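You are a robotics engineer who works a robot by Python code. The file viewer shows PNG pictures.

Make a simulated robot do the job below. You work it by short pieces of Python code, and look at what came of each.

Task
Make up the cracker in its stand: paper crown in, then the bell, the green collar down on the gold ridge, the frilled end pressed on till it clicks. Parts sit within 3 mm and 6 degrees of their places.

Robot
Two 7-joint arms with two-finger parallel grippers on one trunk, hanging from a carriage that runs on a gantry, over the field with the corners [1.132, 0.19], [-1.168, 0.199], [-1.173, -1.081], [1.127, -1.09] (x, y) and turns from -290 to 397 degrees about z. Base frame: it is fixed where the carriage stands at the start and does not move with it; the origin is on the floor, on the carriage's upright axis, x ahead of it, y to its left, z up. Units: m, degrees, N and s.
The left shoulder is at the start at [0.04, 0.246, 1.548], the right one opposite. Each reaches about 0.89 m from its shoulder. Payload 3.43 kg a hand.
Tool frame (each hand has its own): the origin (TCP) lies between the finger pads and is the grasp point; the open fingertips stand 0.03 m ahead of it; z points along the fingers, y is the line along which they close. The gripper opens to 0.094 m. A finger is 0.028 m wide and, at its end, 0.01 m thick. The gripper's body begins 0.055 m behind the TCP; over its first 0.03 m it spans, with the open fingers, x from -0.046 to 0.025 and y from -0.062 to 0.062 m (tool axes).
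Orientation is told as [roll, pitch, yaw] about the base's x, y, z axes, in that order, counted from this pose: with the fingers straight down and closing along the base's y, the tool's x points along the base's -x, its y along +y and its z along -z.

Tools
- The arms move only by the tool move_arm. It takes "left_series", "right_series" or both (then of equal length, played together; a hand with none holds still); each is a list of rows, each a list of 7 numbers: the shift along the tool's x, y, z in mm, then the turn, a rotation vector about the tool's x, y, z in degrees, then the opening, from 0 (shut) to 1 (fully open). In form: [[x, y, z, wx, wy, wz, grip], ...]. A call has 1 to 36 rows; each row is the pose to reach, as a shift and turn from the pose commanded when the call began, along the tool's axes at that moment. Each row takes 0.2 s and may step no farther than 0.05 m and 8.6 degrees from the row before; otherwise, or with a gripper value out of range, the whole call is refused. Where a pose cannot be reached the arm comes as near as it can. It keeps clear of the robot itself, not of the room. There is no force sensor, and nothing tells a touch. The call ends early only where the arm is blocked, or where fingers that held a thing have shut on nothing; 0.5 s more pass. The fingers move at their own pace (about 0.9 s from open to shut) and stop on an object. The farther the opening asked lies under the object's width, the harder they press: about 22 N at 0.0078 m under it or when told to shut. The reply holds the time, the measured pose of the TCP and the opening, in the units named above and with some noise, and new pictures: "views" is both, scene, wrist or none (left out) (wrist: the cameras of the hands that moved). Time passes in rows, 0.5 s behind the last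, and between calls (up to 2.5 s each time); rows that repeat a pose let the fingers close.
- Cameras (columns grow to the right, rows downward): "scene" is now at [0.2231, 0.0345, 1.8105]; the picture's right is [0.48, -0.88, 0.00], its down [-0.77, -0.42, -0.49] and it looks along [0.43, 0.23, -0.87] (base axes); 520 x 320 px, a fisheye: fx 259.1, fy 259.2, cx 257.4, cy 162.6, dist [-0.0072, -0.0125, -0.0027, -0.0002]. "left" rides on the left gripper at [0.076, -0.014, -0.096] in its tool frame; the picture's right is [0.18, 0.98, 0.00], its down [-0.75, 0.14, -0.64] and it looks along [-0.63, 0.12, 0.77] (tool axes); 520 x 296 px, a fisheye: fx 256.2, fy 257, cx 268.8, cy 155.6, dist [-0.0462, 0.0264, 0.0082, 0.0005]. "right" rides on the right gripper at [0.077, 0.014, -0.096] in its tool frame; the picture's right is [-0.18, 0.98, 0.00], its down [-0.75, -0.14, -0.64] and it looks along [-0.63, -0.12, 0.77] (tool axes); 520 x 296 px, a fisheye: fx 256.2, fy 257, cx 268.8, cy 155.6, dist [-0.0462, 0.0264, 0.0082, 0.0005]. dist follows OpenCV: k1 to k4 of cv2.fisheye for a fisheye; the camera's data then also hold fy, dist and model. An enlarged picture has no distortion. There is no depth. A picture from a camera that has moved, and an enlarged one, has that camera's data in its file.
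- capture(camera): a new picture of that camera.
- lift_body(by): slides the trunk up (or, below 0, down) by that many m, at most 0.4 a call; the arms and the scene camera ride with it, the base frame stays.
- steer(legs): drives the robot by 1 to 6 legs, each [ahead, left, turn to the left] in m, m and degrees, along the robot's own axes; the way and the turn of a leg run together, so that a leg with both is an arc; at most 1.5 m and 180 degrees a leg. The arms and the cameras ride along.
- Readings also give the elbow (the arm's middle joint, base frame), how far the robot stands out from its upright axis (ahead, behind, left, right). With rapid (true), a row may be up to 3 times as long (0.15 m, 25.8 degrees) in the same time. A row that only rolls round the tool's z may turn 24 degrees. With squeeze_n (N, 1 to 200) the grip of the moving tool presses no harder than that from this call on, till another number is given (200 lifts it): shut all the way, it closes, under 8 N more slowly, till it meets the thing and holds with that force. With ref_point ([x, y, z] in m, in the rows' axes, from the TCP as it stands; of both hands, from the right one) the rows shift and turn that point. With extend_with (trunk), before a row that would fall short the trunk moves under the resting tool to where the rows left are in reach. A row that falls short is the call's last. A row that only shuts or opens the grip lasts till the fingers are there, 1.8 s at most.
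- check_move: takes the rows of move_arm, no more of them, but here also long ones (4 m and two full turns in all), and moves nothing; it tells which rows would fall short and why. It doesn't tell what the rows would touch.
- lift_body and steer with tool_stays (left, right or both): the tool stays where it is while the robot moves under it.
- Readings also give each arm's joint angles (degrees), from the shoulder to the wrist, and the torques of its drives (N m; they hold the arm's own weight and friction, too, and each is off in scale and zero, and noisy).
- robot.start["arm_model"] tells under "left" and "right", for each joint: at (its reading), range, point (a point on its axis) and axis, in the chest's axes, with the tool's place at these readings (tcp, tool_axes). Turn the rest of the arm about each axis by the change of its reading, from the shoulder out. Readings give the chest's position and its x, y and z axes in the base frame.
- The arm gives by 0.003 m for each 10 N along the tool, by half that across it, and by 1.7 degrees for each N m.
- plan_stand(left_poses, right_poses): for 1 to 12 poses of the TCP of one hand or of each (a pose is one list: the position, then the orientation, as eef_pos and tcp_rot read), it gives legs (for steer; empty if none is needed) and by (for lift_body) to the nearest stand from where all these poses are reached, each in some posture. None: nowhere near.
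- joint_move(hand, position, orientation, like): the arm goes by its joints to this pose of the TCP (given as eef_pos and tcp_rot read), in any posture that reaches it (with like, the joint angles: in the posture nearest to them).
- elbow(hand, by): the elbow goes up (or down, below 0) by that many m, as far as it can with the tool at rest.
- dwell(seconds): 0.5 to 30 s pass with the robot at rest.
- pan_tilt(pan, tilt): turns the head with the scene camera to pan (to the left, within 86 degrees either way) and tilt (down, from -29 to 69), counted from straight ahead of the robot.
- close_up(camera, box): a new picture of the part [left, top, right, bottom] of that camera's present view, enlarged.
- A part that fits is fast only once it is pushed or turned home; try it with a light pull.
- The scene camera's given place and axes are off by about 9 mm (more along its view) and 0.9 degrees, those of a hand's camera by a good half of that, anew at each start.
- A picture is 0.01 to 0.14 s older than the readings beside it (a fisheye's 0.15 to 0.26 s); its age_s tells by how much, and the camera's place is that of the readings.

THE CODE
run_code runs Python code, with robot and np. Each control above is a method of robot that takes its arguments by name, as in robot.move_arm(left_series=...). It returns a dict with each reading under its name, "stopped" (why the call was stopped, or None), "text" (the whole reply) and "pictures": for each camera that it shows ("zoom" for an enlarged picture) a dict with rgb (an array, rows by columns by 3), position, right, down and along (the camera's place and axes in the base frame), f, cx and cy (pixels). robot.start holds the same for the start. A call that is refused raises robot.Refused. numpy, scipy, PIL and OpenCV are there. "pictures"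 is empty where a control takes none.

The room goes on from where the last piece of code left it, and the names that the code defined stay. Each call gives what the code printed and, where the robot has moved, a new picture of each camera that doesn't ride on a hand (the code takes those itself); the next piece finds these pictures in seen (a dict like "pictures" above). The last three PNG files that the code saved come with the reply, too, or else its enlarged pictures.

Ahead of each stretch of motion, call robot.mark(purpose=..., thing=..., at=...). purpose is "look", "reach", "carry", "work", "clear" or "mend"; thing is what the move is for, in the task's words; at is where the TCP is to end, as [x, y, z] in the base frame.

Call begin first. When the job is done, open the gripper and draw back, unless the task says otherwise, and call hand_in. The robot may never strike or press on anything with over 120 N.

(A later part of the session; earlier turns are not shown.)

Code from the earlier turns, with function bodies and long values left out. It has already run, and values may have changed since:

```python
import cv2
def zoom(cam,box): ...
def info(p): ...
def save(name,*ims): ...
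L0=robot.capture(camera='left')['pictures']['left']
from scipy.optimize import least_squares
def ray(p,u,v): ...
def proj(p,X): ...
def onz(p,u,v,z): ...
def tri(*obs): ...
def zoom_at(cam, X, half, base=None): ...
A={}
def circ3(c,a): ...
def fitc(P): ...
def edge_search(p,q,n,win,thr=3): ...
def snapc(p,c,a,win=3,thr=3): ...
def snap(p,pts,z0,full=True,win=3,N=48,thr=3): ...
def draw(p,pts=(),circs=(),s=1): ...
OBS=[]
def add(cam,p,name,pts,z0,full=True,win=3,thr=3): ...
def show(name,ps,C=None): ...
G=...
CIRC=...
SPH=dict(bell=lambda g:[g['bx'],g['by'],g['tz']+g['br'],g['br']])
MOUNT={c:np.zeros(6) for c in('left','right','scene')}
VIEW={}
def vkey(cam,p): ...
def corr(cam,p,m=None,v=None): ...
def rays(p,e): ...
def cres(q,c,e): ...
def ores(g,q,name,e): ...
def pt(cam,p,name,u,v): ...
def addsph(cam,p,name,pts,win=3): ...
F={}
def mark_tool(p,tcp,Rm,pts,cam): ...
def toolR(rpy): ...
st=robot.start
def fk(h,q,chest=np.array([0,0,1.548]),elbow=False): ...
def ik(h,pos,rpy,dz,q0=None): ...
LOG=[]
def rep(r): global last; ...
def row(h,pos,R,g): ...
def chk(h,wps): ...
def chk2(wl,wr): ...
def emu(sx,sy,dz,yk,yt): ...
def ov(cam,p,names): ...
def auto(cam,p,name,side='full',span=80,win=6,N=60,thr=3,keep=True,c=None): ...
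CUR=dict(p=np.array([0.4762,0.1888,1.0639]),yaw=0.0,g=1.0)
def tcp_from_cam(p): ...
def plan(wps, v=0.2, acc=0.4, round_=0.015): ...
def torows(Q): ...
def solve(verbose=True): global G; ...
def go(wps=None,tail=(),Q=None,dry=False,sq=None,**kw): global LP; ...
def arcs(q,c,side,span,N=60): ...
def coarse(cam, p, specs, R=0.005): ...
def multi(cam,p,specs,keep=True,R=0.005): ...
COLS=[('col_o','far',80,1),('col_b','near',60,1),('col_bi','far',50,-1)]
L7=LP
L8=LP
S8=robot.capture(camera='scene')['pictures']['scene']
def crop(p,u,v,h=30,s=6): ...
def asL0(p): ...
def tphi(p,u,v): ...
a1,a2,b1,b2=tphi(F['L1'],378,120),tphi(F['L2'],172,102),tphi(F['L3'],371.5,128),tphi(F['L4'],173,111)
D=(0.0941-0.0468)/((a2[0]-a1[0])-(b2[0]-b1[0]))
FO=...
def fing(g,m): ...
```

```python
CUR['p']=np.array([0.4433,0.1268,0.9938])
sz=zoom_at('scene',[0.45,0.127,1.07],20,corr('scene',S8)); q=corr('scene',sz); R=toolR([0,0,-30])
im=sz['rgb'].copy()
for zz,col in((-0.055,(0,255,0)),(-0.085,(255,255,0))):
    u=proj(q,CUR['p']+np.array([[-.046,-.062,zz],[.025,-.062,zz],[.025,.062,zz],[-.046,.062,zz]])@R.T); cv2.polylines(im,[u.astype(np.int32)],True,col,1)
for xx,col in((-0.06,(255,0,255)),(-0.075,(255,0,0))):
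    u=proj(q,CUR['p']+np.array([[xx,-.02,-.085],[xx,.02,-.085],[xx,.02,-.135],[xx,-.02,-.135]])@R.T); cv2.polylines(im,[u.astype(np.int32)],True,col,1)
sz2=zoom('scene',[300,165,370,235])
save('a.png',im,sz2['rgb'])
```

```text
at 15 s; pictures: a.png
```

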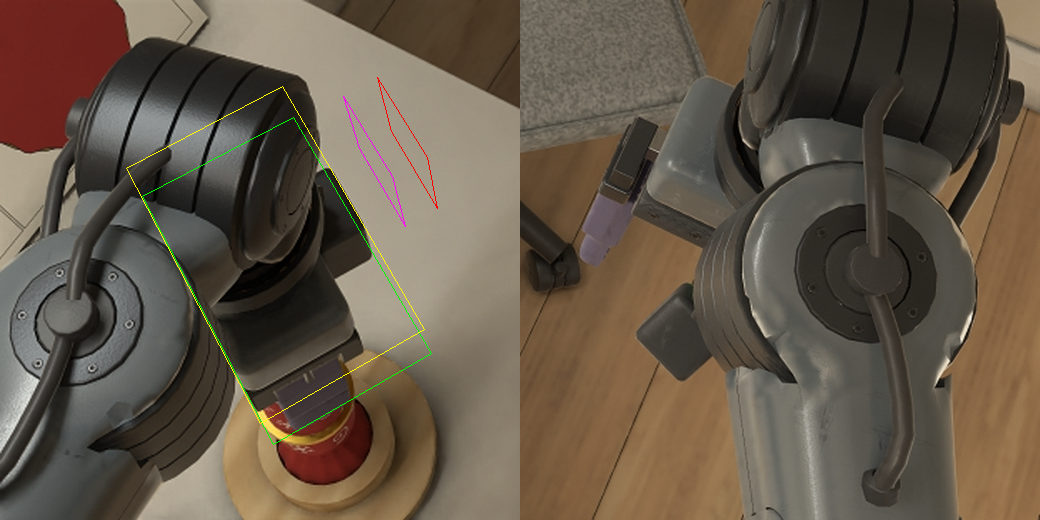

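```python
bx,by=G['bx'],G['by']; tx,ty=G['tx'],G['ty']
robot.mark(purpose='reach',thing='bell',at=[bx,by,0.836])
r=go([(0.4425,0.128,1.018,-30,0.5),(0.39,0.159,1.012,-30,0.5),(bx,by,0.96,-30,0.5),(bx,by,0.862,-30,0.5)],round_=0.012)
L9=robot.capture(camera='left')['pictures']['left']
A['L9']=zoom_at('left',[bx,by,0.812],45,corr('left',L9)); A['L9e']=zoom_at('left',[G['ex'],G['ey'],0.83],80,corr('left',L9))
def ovs(p):
    q=corr('left',p); c=np.array(SPH['bell'](G)); w=c[:3]-q['position']; w/=np.linalg.norm(w); a=np.cross(w,[0,1,0]);a/=np.linalg.norm(a);b=np.cross(w,a); t=np.linspace(0,6.3,30)[:,None]
    return draw(q,[proj(q,c[:3]+c[3]*(a*np.cos(t)+b*np.sin(t)))])
save('a.png',cv2.resize(L9['rgb'],None,fx=1.75,fy=1.75)); save('b.png',ovs(A['L9']),A['L9e']['rgb'])
```

```text
t 17.1 rows 9 stopped None cmd [0.3544 0.1795 0.862 ] read [0.3563, 0.1797, 0.8651] [0.0, 0.2, -30.1] w 0.0468 cam [0.3562 0.181  0.8658] [  0.0638  -0.0022 -29.972 ]
  q [-11.1, -5.8, 21.4, 81.9, 3.9, -69.4, -55.7] tq [4.23, 1.62, -0.17, 8.19, 0.03, -0.09, 0.0] chest [0.0512, -0.1688, 1.5481]
at 17 s; pictures: scene, a.png, b.png
```

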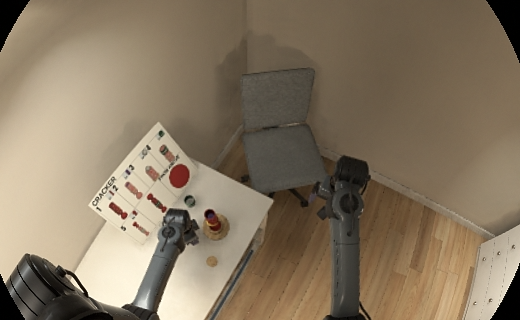

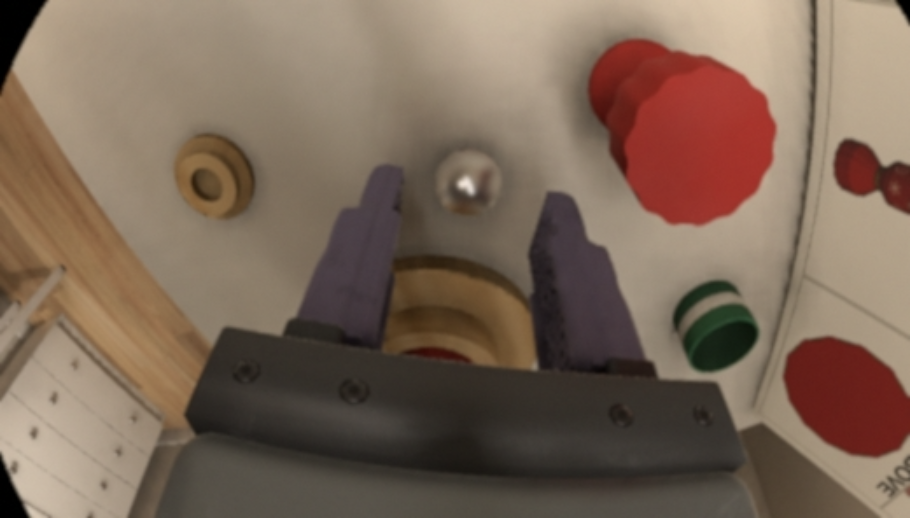

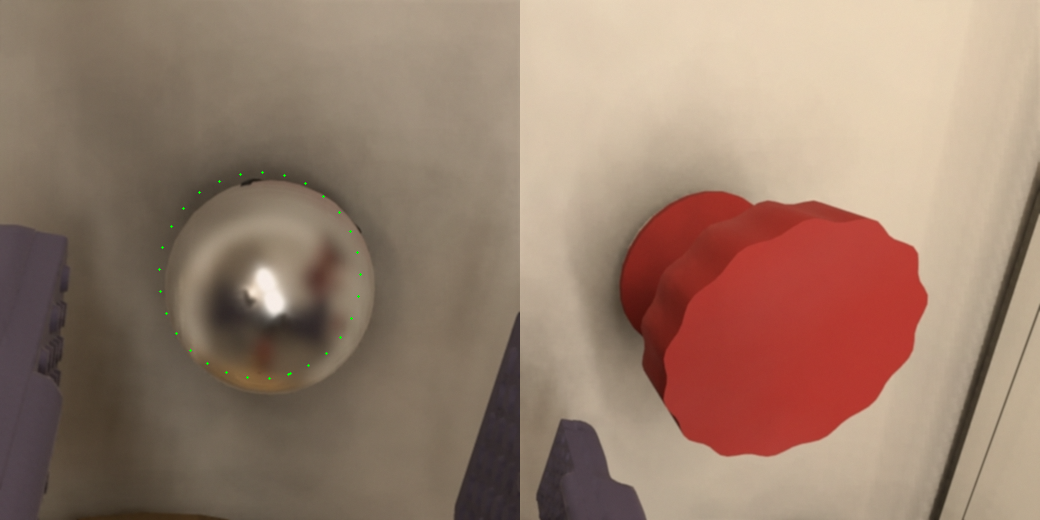

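```python
A['L9c']=zoom_at('left',[G['cx'],G['cy'],0.815],35,corr('left',L9)); multi('left',A['L9c'],[('col_o','far',70,1),('col_b','near',60,1),('col_i','full',0,1)])
addsph('left',A['L9'],'bell',[(166,287),(270,179),(375,287),(270,395),(344,211),(196,363),(344,363),(196,211)],win=3)
OBS[:]=[o for o in OBS if not(o[2]=='bell' and o[1] is A['L_stand'])]
G.update(ecz=0.012,ecr=0.02)
CIRC['cap']=lambda g:[g['ex'],g['ey'],g['tz']+g['ecz'],g['ecr']]
A['L9e2']=zoom('left',[325,10,395,90])
solve(); print(tcp_from_cam(A['L9']))
q=corr('left',A['L9e'])
top=[(146,347),(149,387),(167,432),(202,455),(252,455),(305,437),(355,400),(392,350),(408,297),(396,248),(358,220),(303,218),(243,240),(187,285)]
for z in(0.86,0.865,0.87,0.875): print(fitc(np.array([onz(q,u,v,z) for u,v in top[1:-1]])))
for z in(0.805,0.81,0.815,0.82): print(snap(q,[(230,202),(195,191),(150,205),(112,245),(101,290),(115,325)],z,False)[1])
save('a.png',ovs(A['L9']),A['L9e2']['rgb'],ov('left',A['L9c'],['col_o','col_b']))
```

```text
col_o 20 / 30 [0.4823 0.2824 0.8295 0.0221] med px 0.52
col_b 30 / 30 [0.4815 0.2832 0.7997 0.0221] med px 0.15
col_i 31 / 60 [0.4824 0.2832 0.8295 0.0206] med px 0.41
33
cost 100.29919906153793
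tz=800.8±1.2  tx=441.7±0.5  ty=129.1±0.4  tt=967.1±0.8  tro=19.8±0.1  tri=17.8±0.1  cx=478.4±0.6  cy=281.0±0.6  ch=29.8±0.1  cro=22.1±0.1  cri=20.5±0.1  kx=528.3±0.7  ky=53.3±0.5  kh=53.9±0.3  kr=14.8±0.1  sh=10.5±0.3  sr=54.7±0.2  bx=354.5±0.5  by=179.5±0.5  br=12.8±0.1  ex=337.7±0.8  ey=253.2±1.1  eh=62.7±3.1  qx=659.7±1.2  qy=-20.2±1.0  hx=311.4±0.9  hy=69.9±1.7  hh=10.0±2.3  gz=902.7±1.0  gr=23.6±0.1  ax=622.8±1.4  ay=333.8±1.3  fw=13.8±0.1  fz=30.1±0.3  fy=48.1±0.1
left mount [ 3.1275 -0.8518 -9.0966] [ 0.5183 -0.3411  0.2578]
[(38, 'l', 'ridge', 0.94), (46, 'l', 'bell', 1.24), (63, 'l', 'col_o', 2.28)]
(array([0.3557, 0.1797, 0.8642]), array([  0.1331,   0.0253, -29.9323]))
[0.3422 0.2563 0.86   0.0252]
[0.3392 0.254  0.865  0.024 ]
[0.3363 0.2517 0.87   0.0229]
[0.3333 0.2494 0.875  0.0217]
[0.3401 0.2542 0.805  0.0206]
[0.3382 0.2527 0.81   0.02  ]
[0.3363 0.2513 0.815  0.0194]
[0.3344 0.2498 0.82   0.0187]
at 17 s; pictures: a.png
```

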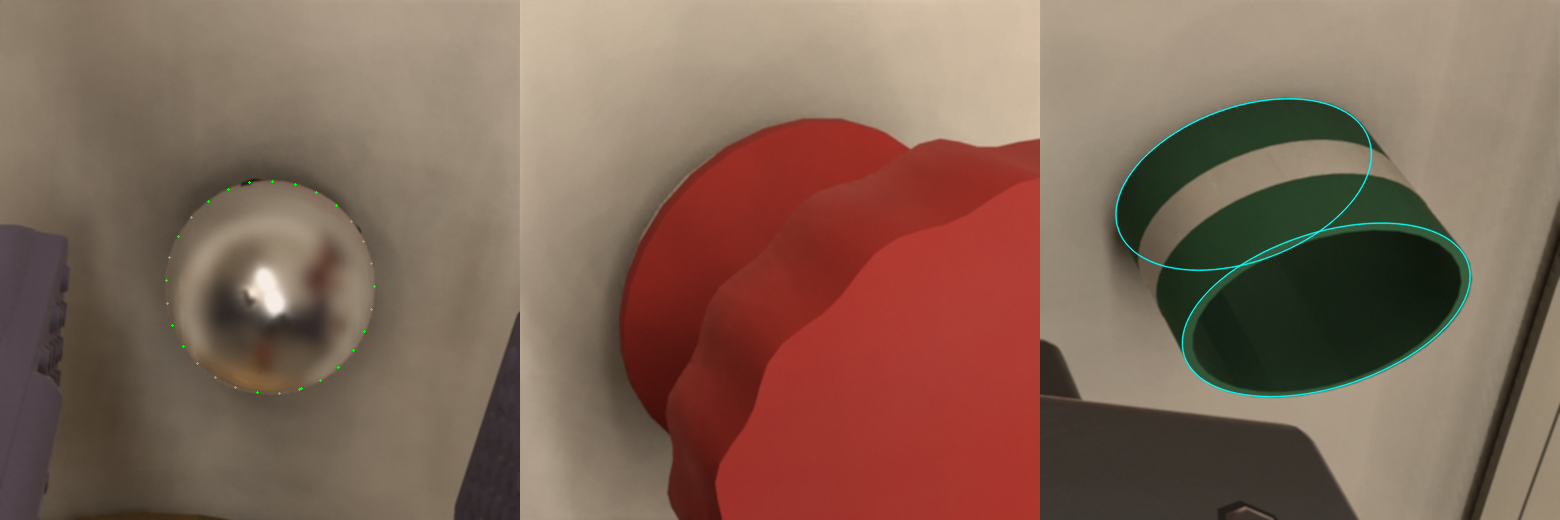

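```python
OBS[:]=[o for o in OBS if not(o[1] is A['L9c'] and o[2]!='col_b')]
auto('left',A['L9c'],'col_o','far',70,win=4); auto('left',A['L9c'],'col_i',win=3)
solve(); tp,_=tcp_from_cam(A['L9']); d=np.array([G['bx'],G['by'],G['tz']+0.0365])-tp; print(tp,d)
assert np.abs(d[:2]).max()<0.004
r=go([(*(CUR['p']+d),-30,0.42)],tail=[0],sq=12,v=0.08,acc=0.25)
L10=robot.capture(camera='left')['pictures']['left']
A['L10']=zoom_at('left',[bx,by,0.812],45,corr('left',L10)); A['L10e']=zoom_at('left',[G['ex'],G['ey'],0.835],90,corr('left',L10)); A['L10e2']=zoom_at('left',[G['ex'],G['ey'],0.81],45,corr('left',L10)); A['L10c']=zoom_at('left',[G['cx'],G['cy'],0.815],35,corr('left',L10))
save('b.png',ovs(A['L10']),A['L10e']['rgb'],A['L10e2']['rgb'])
```

```text
col_o 30 / 30 [0.4787 0.2812 0.8306 0.0221] med px 0.07
col_i 60 / 60 [0.4786 0.2811 0.8306 0.0205] med px 0.24
cost 75.01492334470525
tz=800.8±1.2  tx=441.7±0.5  ty=129.1±0.4  tt=967.1±0.8  tro=19.8±0.1  tri=17.8±0.1  cx=478.4±0.6  cy=280.9±0.6  ch=29.8±0.1  cro=22.1±0.1  cri=20.5±0.1  kx=528.4±0.7  ky=53.2±0.5  kh=53.9±0.3  kr=14.8±0.1  sh=10.6±0.3  sr=54.7±0.2  bx=354.6±0.5  by=179.5±0.5  br=12.8±0.1  ex=337.7±0.8  ey=253.2±1.1  eh=62.8±3.1  qx=659.7±1.2  qy=-20.2±1.0  hx=311.4±0.9  hy=69.9±1.7  hh=10.1±2.3  gz=902.7±1.0  gr=23.6±0.1  ax=622.8±1.4  ay=333.9±1.3  fw=13.8±0.1  fz=30.1±0.3  fy=48.1±0.1
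left mount [ 3.1813 -0.8526 -9.0965] [ 0.5181 -0.3584  0.2458]
[(38, 'l', 'ridge', 0.94), (46, 'l', 'bell', 1.24)]
[0.3559 0.1798 0.8642] [-0.0013 -0.0003 -0.0269]
t 19.5 rows 5 stopped None cmd [0.3531 0.1792 0.8351] read [0.3547, 0.1773, 0.8354] [0.0, 0.3, -30.1] w 0.0251 cam [0.3549 0.18   0.8365] [  0.1007   0.0064 -30.0939]
  q [-9.0, -5.0, 21.8, 74.8, 3.3, -64.6, -55.2] tq [5.3, 1.69, 0.13, 7.66, -0.07, -0.05, -0.02] chest [0.0512, -0.1688, 1.5481]
at 20 s; pictures: scene, b.png
```

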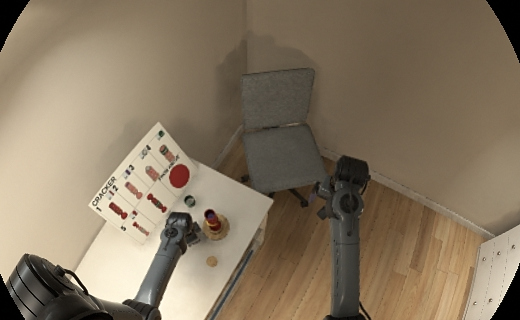

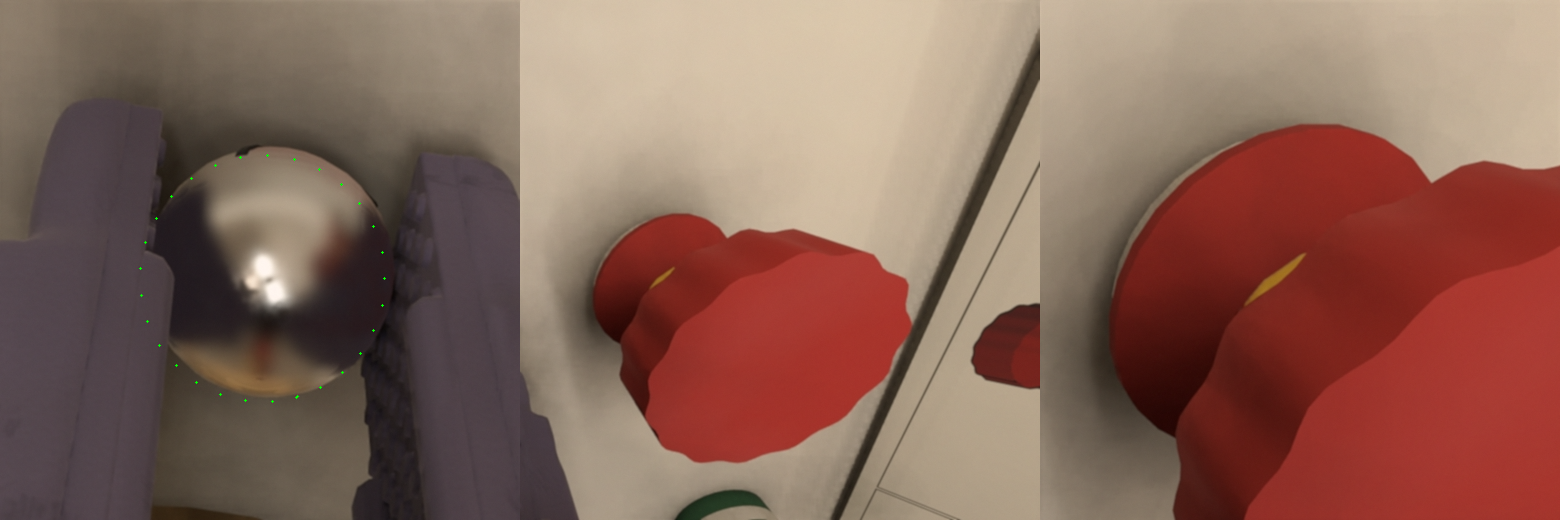

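```python
robot.mark(purpose='carry',thing='bell',at=[tx,ty,1.001])
r=go([(CUR['p'][0],CUR['p'][1],0.96,-30,0),(0.385,0.162,1.025,-30,0),(tx,ty,1.028,-30,0),(tx,ty,1.002,-30,0)],round_=0.012)
L11=robot.capture(camera='left')['pictures']['left']
A['L11']=zoom_at('left',[tx,ty,0.965],55,corr('left',L11)); A['L11c']=zoom_at('left',[G['cx'],G['cy'],0.815],30,corr('left',L11))
multi('left',A['L11'],[('tube_i','near',50,1)]); multi('left',A['L11c'],COLS)
solve(False); print(tcp_from_cam(A['L11']),G['tx'],G['ty'],G['tt'])
save('b.png',ov('left',A['L11'],['tube_i']))
```

```text
t 21.9 rows 10 stopped None cmd [0.4417 0.129  1.002 ] read [0.4434, 0.1281, 1.0036] [0.0, 0.2, -30.1] w 0.0251 cam [0.4431 0.1305 1.0033] [  0.0609   0.1055 -30.0405]
  q [-6.2, -0.3, 6.5, 98.8, 6.4, -92.7, -42.9] tq [7.6, 0.65, 0.56, 9.17, -0.09, 0.09, -0.07] chest [0.0512, -0.1688, 1.5481]
tube_i 29 / 30 [0.4412 0.1302 0.9671 0.0178] med px 0.15
col_o 30 / 30 [0.4779 0.2818 0.8306 0.0221] med px 0.11
col_b 30 / 30 [0.478  0.2818 0.8008 0.0221] med px 0.09
col_bi 29 / 30 [0.4781 0.2818 0.8008 0.0205] med px 0.08
(array([0.4434, 0.1296, 1.0037]), array([  0.0304,   0.1181, -30.0329])) 0.4416452101369743 0.12921374390116974 0.967069014817459
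at 22 s; pictures: scene, b.png
```

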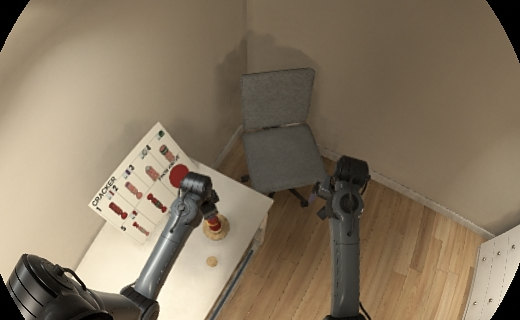

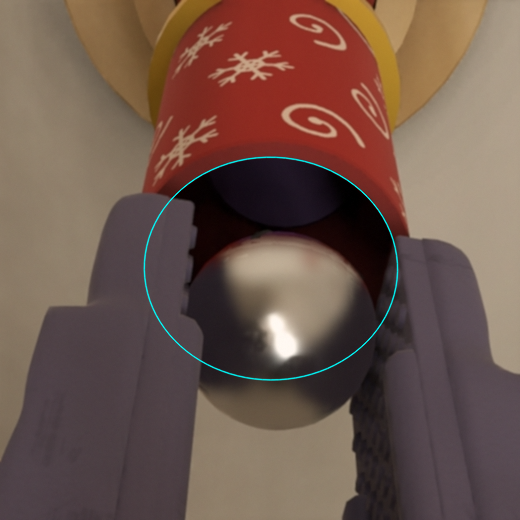

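```python
p=CUR['p']+[-0.0016,-0.0004,-0.004]
r=go(Q=np.array([[*p,-30,0],[*p,-30,0.45]]))
L12=robot.capture(camera='left')['pictures']['left']
A['L12']=zoom_at('left',[tx,ty,0.96],50,corr('left',L12)); A['L12c']=zoom_at('left',[G['cx'],G['cy'],0.815],30,corr('left',L12))
multi('left',A['L12'],[('tube_o','far',80,1),('tube_i','far',120,1)]); multi('left',A['L12c'],COLS)
solve(); print(tcp_from_cam(A['L12']))
save('b.png',A['L12']['rgb'],ov('left',A['L12'],['tube_i','tube_o']))
```

```text
t 22.6 rows 2 stopped None cmd [0.4401 0.1286 0.998 ] read [0.4399, 0.1274, 0.9995] [0.0, 0.2, -30.1] w 0.0422 cam [0.4406 0.129  0.9997] [  0.0071   0.1627 -30.0591]
  q [-6.5, -0.4, 6.5, 98.5, 6.3, -92.1, -42.8] tq [7.13, 0.84, 0.06, 8.86, -0.04, 0.01, -0.05] chest [0.0512, -0.1688, 1.5481]
tube_o 23 / 30 [0.4415 0.1293 0.9671 0.0198] med px 0.24
tube_i 24 / 30 [0.4416 0.1293 0.9671 0.0178] med px 0.3
col_o 30 / 30 [0.4778 0.2815 0.8305 0.0221] med px 0.1
col_b 30 / 30 [0.4778 0.2815 0.8007 0.0221] med px 0.11
col_bi 30 / 30 [0.4778 0.2815 0.8007 0.0205] med px 0.09
cost 79.0257005395832
tz=800.7±1.2  tx=441.6±0.5  ty=129.2±0.4  tt=967.1±0.8  tro=19.8±0.1  tri=17.8±0.1  cx=478.3±0.6  cy=281.1±0.5  ch=29.8±0.1  cro=22.1±0.1  cri=20.5±0.1  kx=528.3±0.7  ky=53.3±0.5  kh=53.9±0.3  kr=14.8±0.1  sh=10.6±0.3  sr=54.7±0.2  bx=354.5±0.5  by=179.6±0.5  br=12.8±0.1  ex=337.6±0.7  ey=253.3±1.1  eh=62.8±3.1  qx=659.7±1.2  qy=-20.1±1.0  hx=311.3±0.9  hy=70.0±1.7  hh=10.1±2.3  gz=902.7±0.9  gr=23.6±0.1  ax=622.7±1.4  ay=334.0±1.3  fw=13.8±0.1  fz=30.1±0.3  fy=48.1±0.1
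left mount [ 3.198  -0.8518 -9.0754] [ 0.5189 -0.365   0.2503]
[(38, 'l', 'ridge', 0.94), (46, 'l', 'bell', 1.24)]
(array([0.441 , 0.1288, 0.9993]), array([  0.0199,   0.1141, -30.1172]))
at 23 s; pictures: scene, b.png
```

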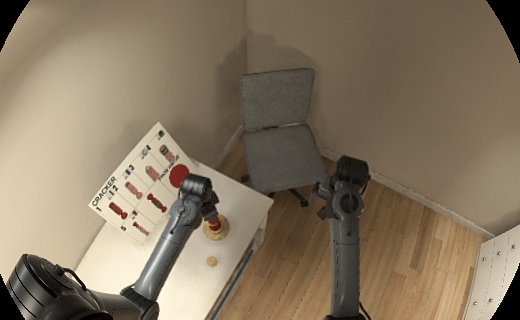

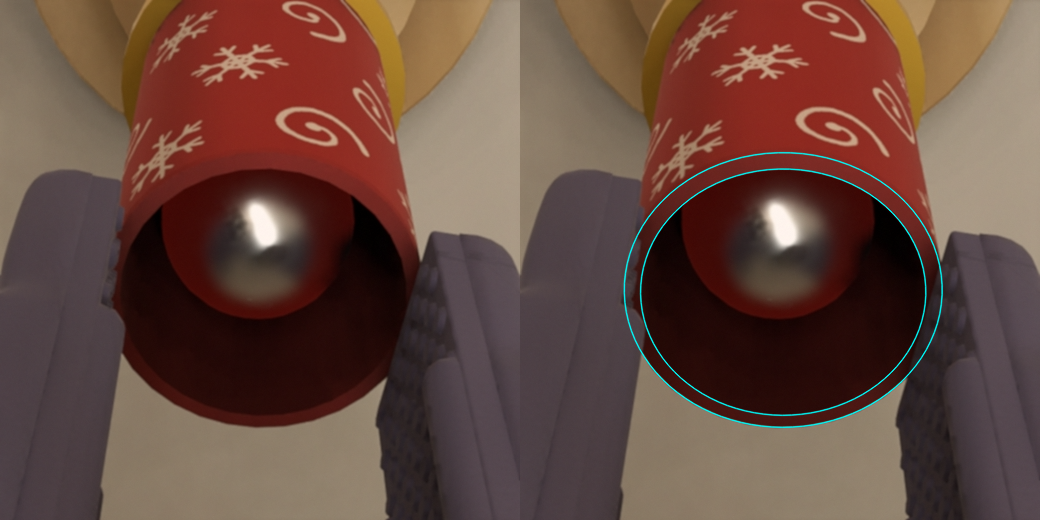

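```python
q=corr('left',A['L12']); e=np.array([(162,220),(168,252),(187,288),(220,311),(258,319),(295,311),(325,289),(353,222)],float)
s=least_squares(lambda c:np.arccos(rays(q,e)@(c-q['position'])/np.linalg.norm(c-q['position']))-np.arcsin(.0129/np.linalg.norm(c-q['position'])),[tx,ty,0.935]); print('bell',s.x)
cx,cy=G['cx'],G['cy']
robot.mark(purpose='reach',thing='green collar',at=[cx,cy,0.84])
r=go([(0.445,0.148,1.02,-30,0.5),(0.468,0.238,1.0,-30,0.65),(cx-.001,cy,0.93,-30,0.68),(cx-.001,cy,0.870,-30,0.68)],round_=0.014)
L13=robot.capture(camera='left')['pictures']['left']
A['L13']=zoom_at('left',[cx,cy,0.818],55,corr('left',L13)); A['L13s']=zoom('left',[0,0,150,150])
multi('left',A['L13'],[('col_o','far',40,1),('col_b','near',60,1),('col_bi','far',55,-1),('col_i','near',55,-1)])
solve(); print(tcp_from_cam(A['L13']))
save('a.png',cv2.resize(L13['rgb'],None,fx=1.75,fy=1.75),ov('left',A['L13'],['col_o','col_i','col_b']))
```

```text
bell [0.4404 0.1289 0.9489]
t 25.1 rows 10 stopped None cmd [0.4773 0.2811 0.87  ] read [0.4776, 0.2809, 0.8727] [0.0, -0.3, -30.2] w 0.064 cam [0.4773 0.2817 0.8726] [  0.1907  -0.3078 -30.0797]
  q [12.9, 6.3, 27.5, 53.3, 0.9, -67.5, -59.0] tq [12.17, 6.64, 0.02, 7.58, -0.03, 0.08, 0.0] chest [0.0512, -0.1688, 1.5481]
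col_o 30 / 30 [0.4782 0.2817 0.8305 0.0221] med px 0.17
col_b 30 / 30 [0.478  0.2818 0.8007 0.0221] med px 0.13
col_bi 30 / 30 [0.4782 0.2818 0.8007 0.0205] med px 0.14
col_i 30 / 30 [0.4781 0.2817 0.8305 0.0205] med px 0.22
cost 81.4262235740891
tz=800.8±1.1  tx=441.6±0.5  ty=129.3±0.4  tt=967.1±0.8  tro=19.8±0.1  tri=17.8±0.1  cx=478.3±0.6  cy=281.1±0.5  ch=29.8±0.1  cro=22.1±0.1  cri=20.5±0.1  kx=528.3±0.6  ky=53.4±0.5  kh=53.9±0.3  kr=14.8±0.1  sh=10.6±0.3  sr=54.7±0.2  bx=354.5±0.5  by=179.6±0.4  br=12.8±0.1  ex=337.6±0.7  ey=253.3±1.1  eh=62.8±3.1  qx=659.7±1.2  qy=-20.0±1.0  hx=311.3±0.9  hy=70.1±1.7  hh=10.1±2.3  gz=902.7±0.9  gr=23.6±0.1  ax=622.7±1.3  ay=334.1±1.3  fw=13.8±0.1  fz=30.1±0.3  fy=48.1±0.1
left mount [ 3.2001 -0.8599 -9.0593] [ 0.5165 -0.364   0.2387]
[(38, 'l', 'ridge', 0.94), (46, 'l', 'bell', 1.24)]
(array([0.4777, 0.281 , 0.872 ]), array([  0.1515,  -0.3291, -30.0837]))
at 25 s; pictures: scene, a.png
```

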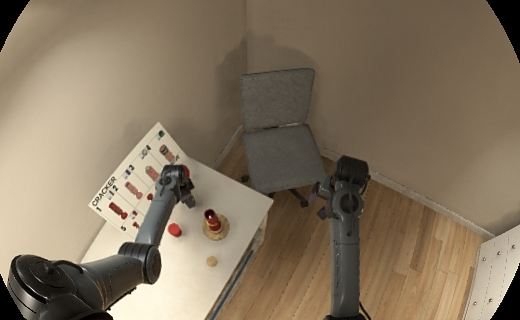

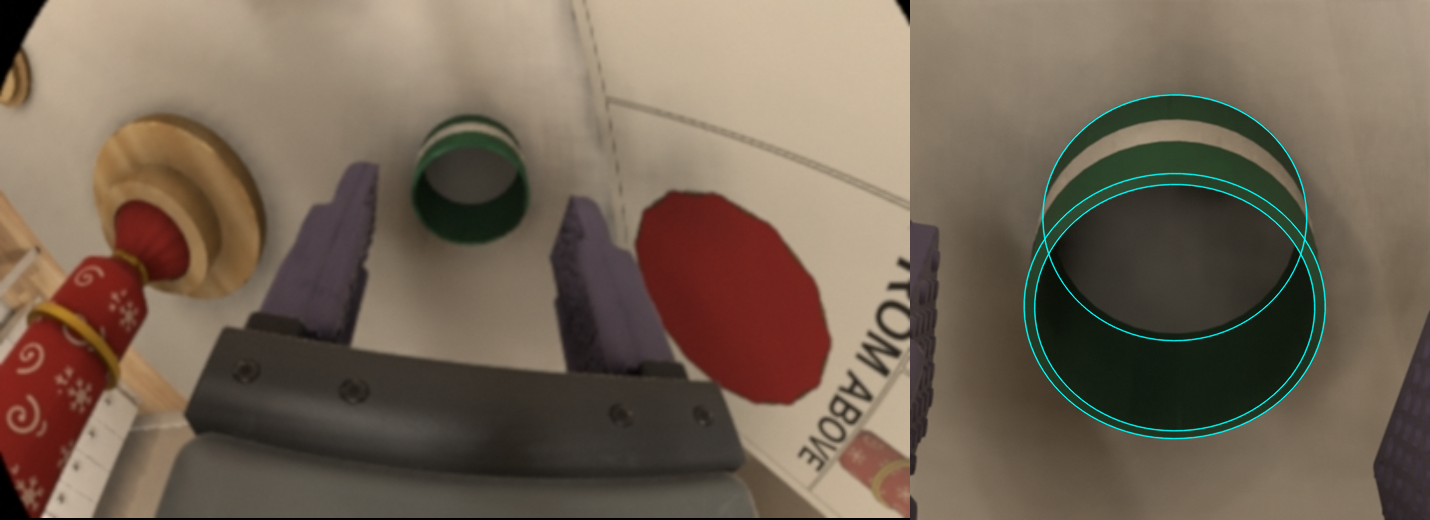

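```python
S13=robot.capture(camera='scene')['pictures']['scene']; sz=zoom_at('scene',[tx,ty,0.95],12,corr('scene',S13)); A['S13']=sz
multi('scene',sz,[('tube_i','full',0,1),('st_t','far',40,0)],keep=False)
auto('scene',sz,'tube_i',win=4); solve(False)
q=corr('scene',sz); u,v=proj(q,[tx,ty,0.967])[0]; print(u,v)
for z in(0.925,0.935,0.949): print(z,proj(q,[tx,ty,z]))
im=cv2.getRectSubPix(sz['rgb'],(101,101),(float(u),float(v))); im=cv2.resize(im,None,fx=7,fy=7,interpolation=cv2.INTER_CUBIC); im=(255*(im/255.)**0.6).astype(np.uint8)
for z in(0.935,0.949):
    a=(proj(q,[tx,ty,z])[0]-[u,v]+50.5)*7; cv2.circle(im,(int(a[0]),int(a[1])),3,(0,255,0),-1)
save('a.png',sz['rgb'],im)
```

```text
tube_i 60 / 60 [0.4412 0.1292 0.9671 0.0178] med px 0.08
st_t 15 / 30 [0.4415 0.1296 0.8113 0.0547] med px 0.28
tube_i 60 / 60 [0.4412 0.1292 0.9671 0.0178] med px 0.08
252.724452904293 245.3756579743801
0.925 [[266.3843 274.2038]]
0.935 [[263.2324 267.5519]]
0.949 [[258.7162 258.0207]]
at 25 s; pictures: a.png
```

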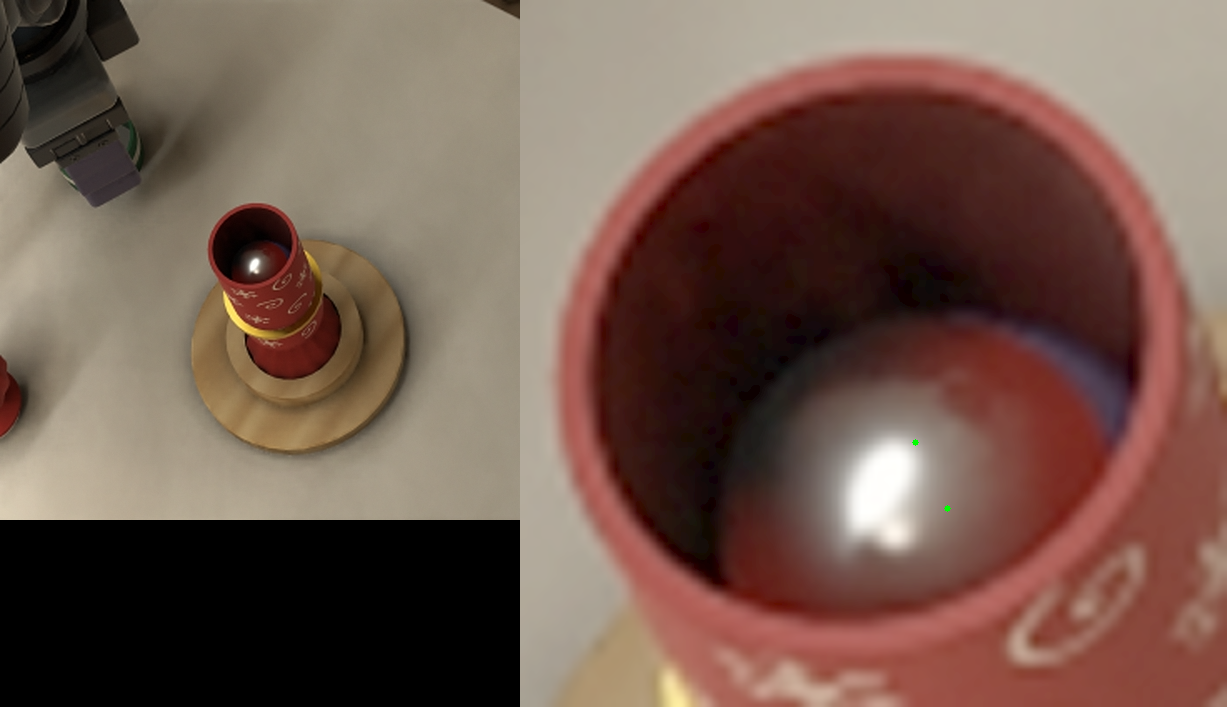

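```python
tp,_=tcp_from_cam(A['L13']); d=np.array([G['cx'],G['cy'],G['tz']+0.040])-tp; print(d)
r=go([(*(CUR['p']+d),-30,0.62)],tail=[0],sq=15,v=0.08,acc=0.25)
assert r['stopped'] is None and 0.039<r['left_grip_width']<0.047
L14=robot.capture(camera='left')['pictures']['left']; A['L14']=zoom('left',[210,65,330,185])
robot.mark(purpose='carry',thing='green collar',at=[tx,ty,0.943])
p=CUR['p']
r=go([(p[0],p[1],0.92,-30,0),(0.458,0.195,1.03,-30,0),(0.4405,0.1293,1.03,-30,0),(0.4405,0.1293,1.019,-30,0)],round_=0.014)
L15=robot.capture(camera='left')['pictures']['left']; A['L15']=zoom('left',[210,65,330,185])
save('a.png',A['L14']['rgb'],A['L15']['rgb'],ov('left',A['L15'],['tube_i','tube_o','ridge']))
```

```text
[ 0.0006  0.0001 -0.0312]
t 27.7 rows 5 stopped None cmd [0.4779 0.2811 0.8388] read [0.4797, 0.2811, 0.8406] [-0.1, -0.2, -30.2] w 0.0436 cam [0.4807 0.283  0.8413] [ -0.031   -0.1796 -30.011 ]
  q [17.4, 8.7, 26.9, 40.4, 0.6, -59.8, -58.7] tq [12.51, 6.45, 0.1, 7.04, -0.03, -0.01, -0.02] chest [0.0512, -0.1688, 1.5481]
t 30.4 rows 11 stopped None cmd [0.4405 0.1293 1.019 ] read [0.4413, 0.1276, 1.0205] [-0.1, -0.3, -30.2] w 0.0436 cam [0.4418 0.1306 1.0206] [ -0.0013  -0.2015 -29.9979]
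  q [-6.6, -0.4, 6.8, 101.9, 5.6, -95.2, -42.3] tq [7.79, 0.64, 0.59, 9.28, -0.11, -0.03, -0.09] chest [0.0512, -0.1688, 1.5481]
at 30 s; pictures: scene, a.png
```

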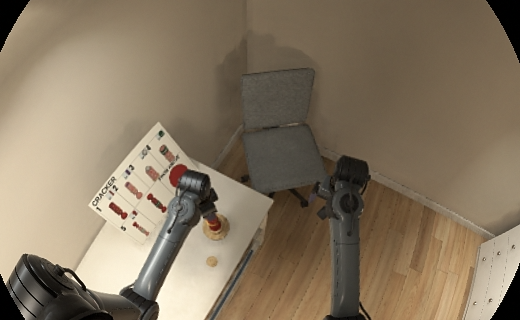

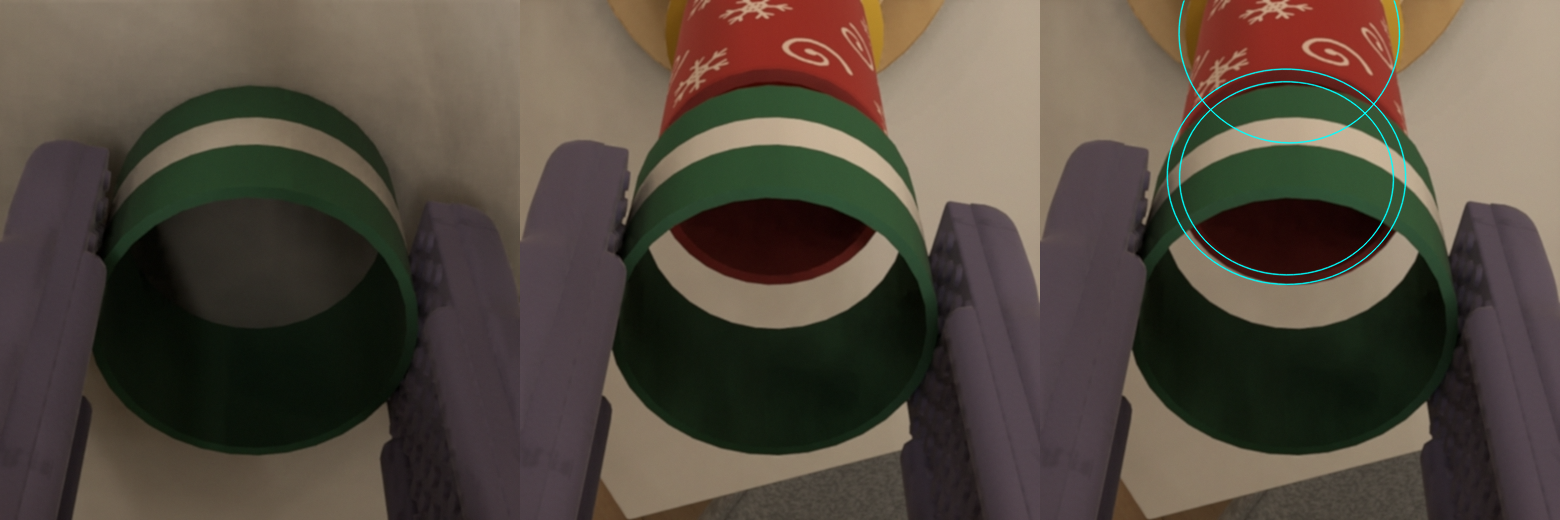

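```python
def fitgroup(p,specs,c0,R=0.004,tilt=False,fixz=False):
    # specs: (dz, r, side, span, pol); returns centre
    q=corr('left',p); d=coarse('left',p,[([c0[0],c0[1],c0[2]+dz,r],s,sp,pol) for dz,r,s,sp,pol in specs],R); x=np.array(c0,float)+d[:3]
    for win in(6,3.5,2.5):
        Es=[snapc(q,np.r_[x[:2],x[2]+dz,r],arcs(q,x,s,sp,80),win,2) for dz,r,s,sp,pol in specs]
        f=lambda y:np.concatenate([cres(q,np.r_[y[:2],(c0[2] if fixz else y[2])+sp[0],sp[1]],e)*q['f'] for sp,e in zip(specs,Es) if len(e)])
        s=least_squares(f,x,loss='cauchy',f_scale=0.6,x_scale=1e-3); x=s.x
    print('  fit',x*1000,[len(e) for e in Es],[round(float(np.median(cres(q,np.r_[x[:2],x[2]+sp[0],sp[1]],e)*q['f'])),2) for sp,e in zip(specs,Es) if len(e)],'med',np.median(np.abs(f(x))).round(2))
    return x,[np.r_[x[:2],x[2]+sp[0],sp[1]] for sp in specs],Es
A['L15w']=zoom('left',[200,0,340,110])
multi('left',A['L15'],[('tube_o','far',50,1),('tube_i','near',30,1),('tube_i','far',45,1)])
multi('left',A['L15w'],[('tube_i','near',30,1),('st_t',[(60,130),(-130,-60)],0,0)],R=0.003)
solve(False); tp,an=tcp_from_cam(A['L15']); print(tp,an,[G[k] for k in('tx','ty','tt','tro','tri','cro','cri','ch')])
CS=[(0,G['cro'],'near',55,0),(0,G['cri'],'far',60,-1),(G['ch'],G['cri'],'near',50,0),(G['ch'],G['cro'],'far',55,1)]
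TS=[(0,G['tro'],'far',50,1),(0,G['tri'],'near',30,1),(0,G['tri'],'far',45,1),(0,G['tro'],'near',35,0)]
xc,cc,Ec=fitgroup(A['L15'],CS,tp+[0,0,-0.04]); xt,ct,Et=fitgroup(A['L15'],TS,[G['tx'],G['ty'],G['tt']])
print('collar-tube',(xc-xt)*1000,'collar-tcp',(xc-tp)*1000,'collar-model',(xc-[G['tx'],G['ty'],G['tt']])*1000)
save('a.png',draw(corr('left',A['L15']),Ec+Et,s=2),ov('left',A['L15w'],['st_t','st_b','ridge']))
```

```text
tube_o 30 / 30 [0.442  0.1303 0.9671 0.0198] med px 0.11
tube_i 26 / 30 [0.4424 0.1302 0.9671 0.0178] med px 0.63
tube_i 30 / 30 [0.4421 0.1303 0.9671 0.0178] med px 0.13
tube_i 30 / 30 [0.44   0.1311 0.9671 0.0178] med px 0.34
st_t 35 / 36 [0.4418 0.1304 0.8113 0.0547] med px 0.33
[0.4417 0.1296 1.0201] [ -0.0123  -0.1932 -30.0077] [np.float64(0.4416169725405265), np.float64(0.1293535020200059), np.float64(0.9671634759498732), np.float64(0.019823965936549538), np.float64(0.017812004638970032), np.float64(0.022067961492075926), np.float64(0.02053226695867447), np.float64(0.02979039306291381)]
  fit [441.268  129.7009 980.1113] [40, 40, 40, 40] [0.29, 0.17, -0.61, -0.17] med 0.3
  fit [441.6782 129.326  967.0653] [40, 24, 40, 39] [-0.13, -0.53, 0.09, 0.06] med 0.13
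collar-tube [-0.4103  0.3748 13.046 ] collar-tcp [ -0.4188   0.1116 -39.9963] collar-model [-0.349   0.3474 12.9479]
at 30 s; pictures: a.png
```

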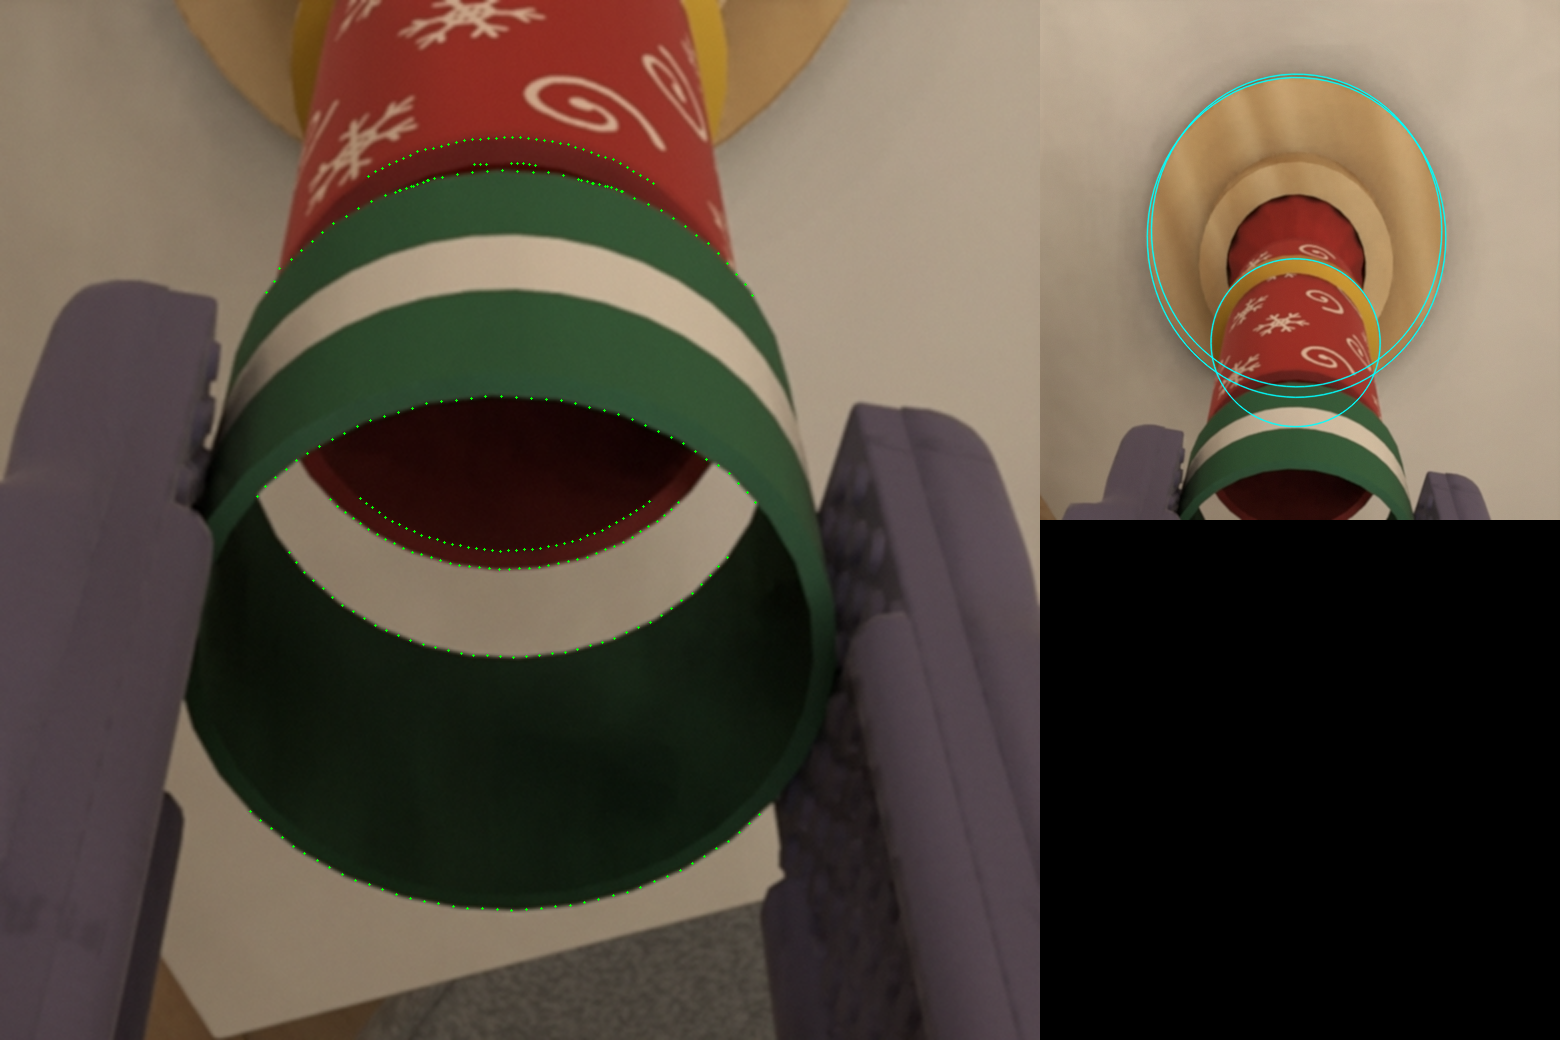

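```python
CO=xc-tp
def colrel(tag,show=True):
    L=robot.capture(camera='left')['pictures']['left']; p=A[tag]=zoom('left',[210,65,330,185]); w=A[tag+'w']=zoom('left',[200,0,340,110])
    return L,p,w
r=go([(*(CUR['p']+[0.0004,-0.00037,-0.011]),-30,0)],v=0.03,acc=0.1)
L16,p16,w16=colrel('L16')
tp,an=tcp_from_cam(p16)
xc,cc,Ec=fitgroup(p16,CS,tp+CO,R=0.001); xt,ct,Et=fitgroup(p16,[(0,G['tro'],'far',60,1),(0,G['tri'],'far',70,1)],[G['tx'],G['ty'],G['tt']],R=0.003)
print('collar-tube',(xc-xt)*1000)
save('a.png',draw(corr('left',p16),Ec+Et,s=2),w16['rgb'])
```

```text
t 31.5 rows 4 stopped None cmd [0.4409 0.1289 1.008 ] read [0.4416, 0.1281, 1.0098] [-0.1, -0.3, -30.2] w 0.0436 cam [0.4419 0.1292 1.0096] [  0.0826  -0.2085 -30.093 ]
  q [-6.6, -0.6, 6.9, 100.2, 5.5, -93.5, -42.4] tq [7.51, 1.02, 0.06, 8.99, -0.02, 0.1, 0.0] chest [0.0512, -0.1688, 1.5481]
  fit [441.6207 129.3485 969.5034] [39, 40, 40, 40] [0.31, 0.21, -0.46, -0.16] med 0.28
  fit [441.6058 128.6719 965.8578] [40, 22] [-0.08, 0.11] med 0.13
collar-tube [0.0149 0.6766 3.6457]
at 32 s; pictures: scene, a.png
```

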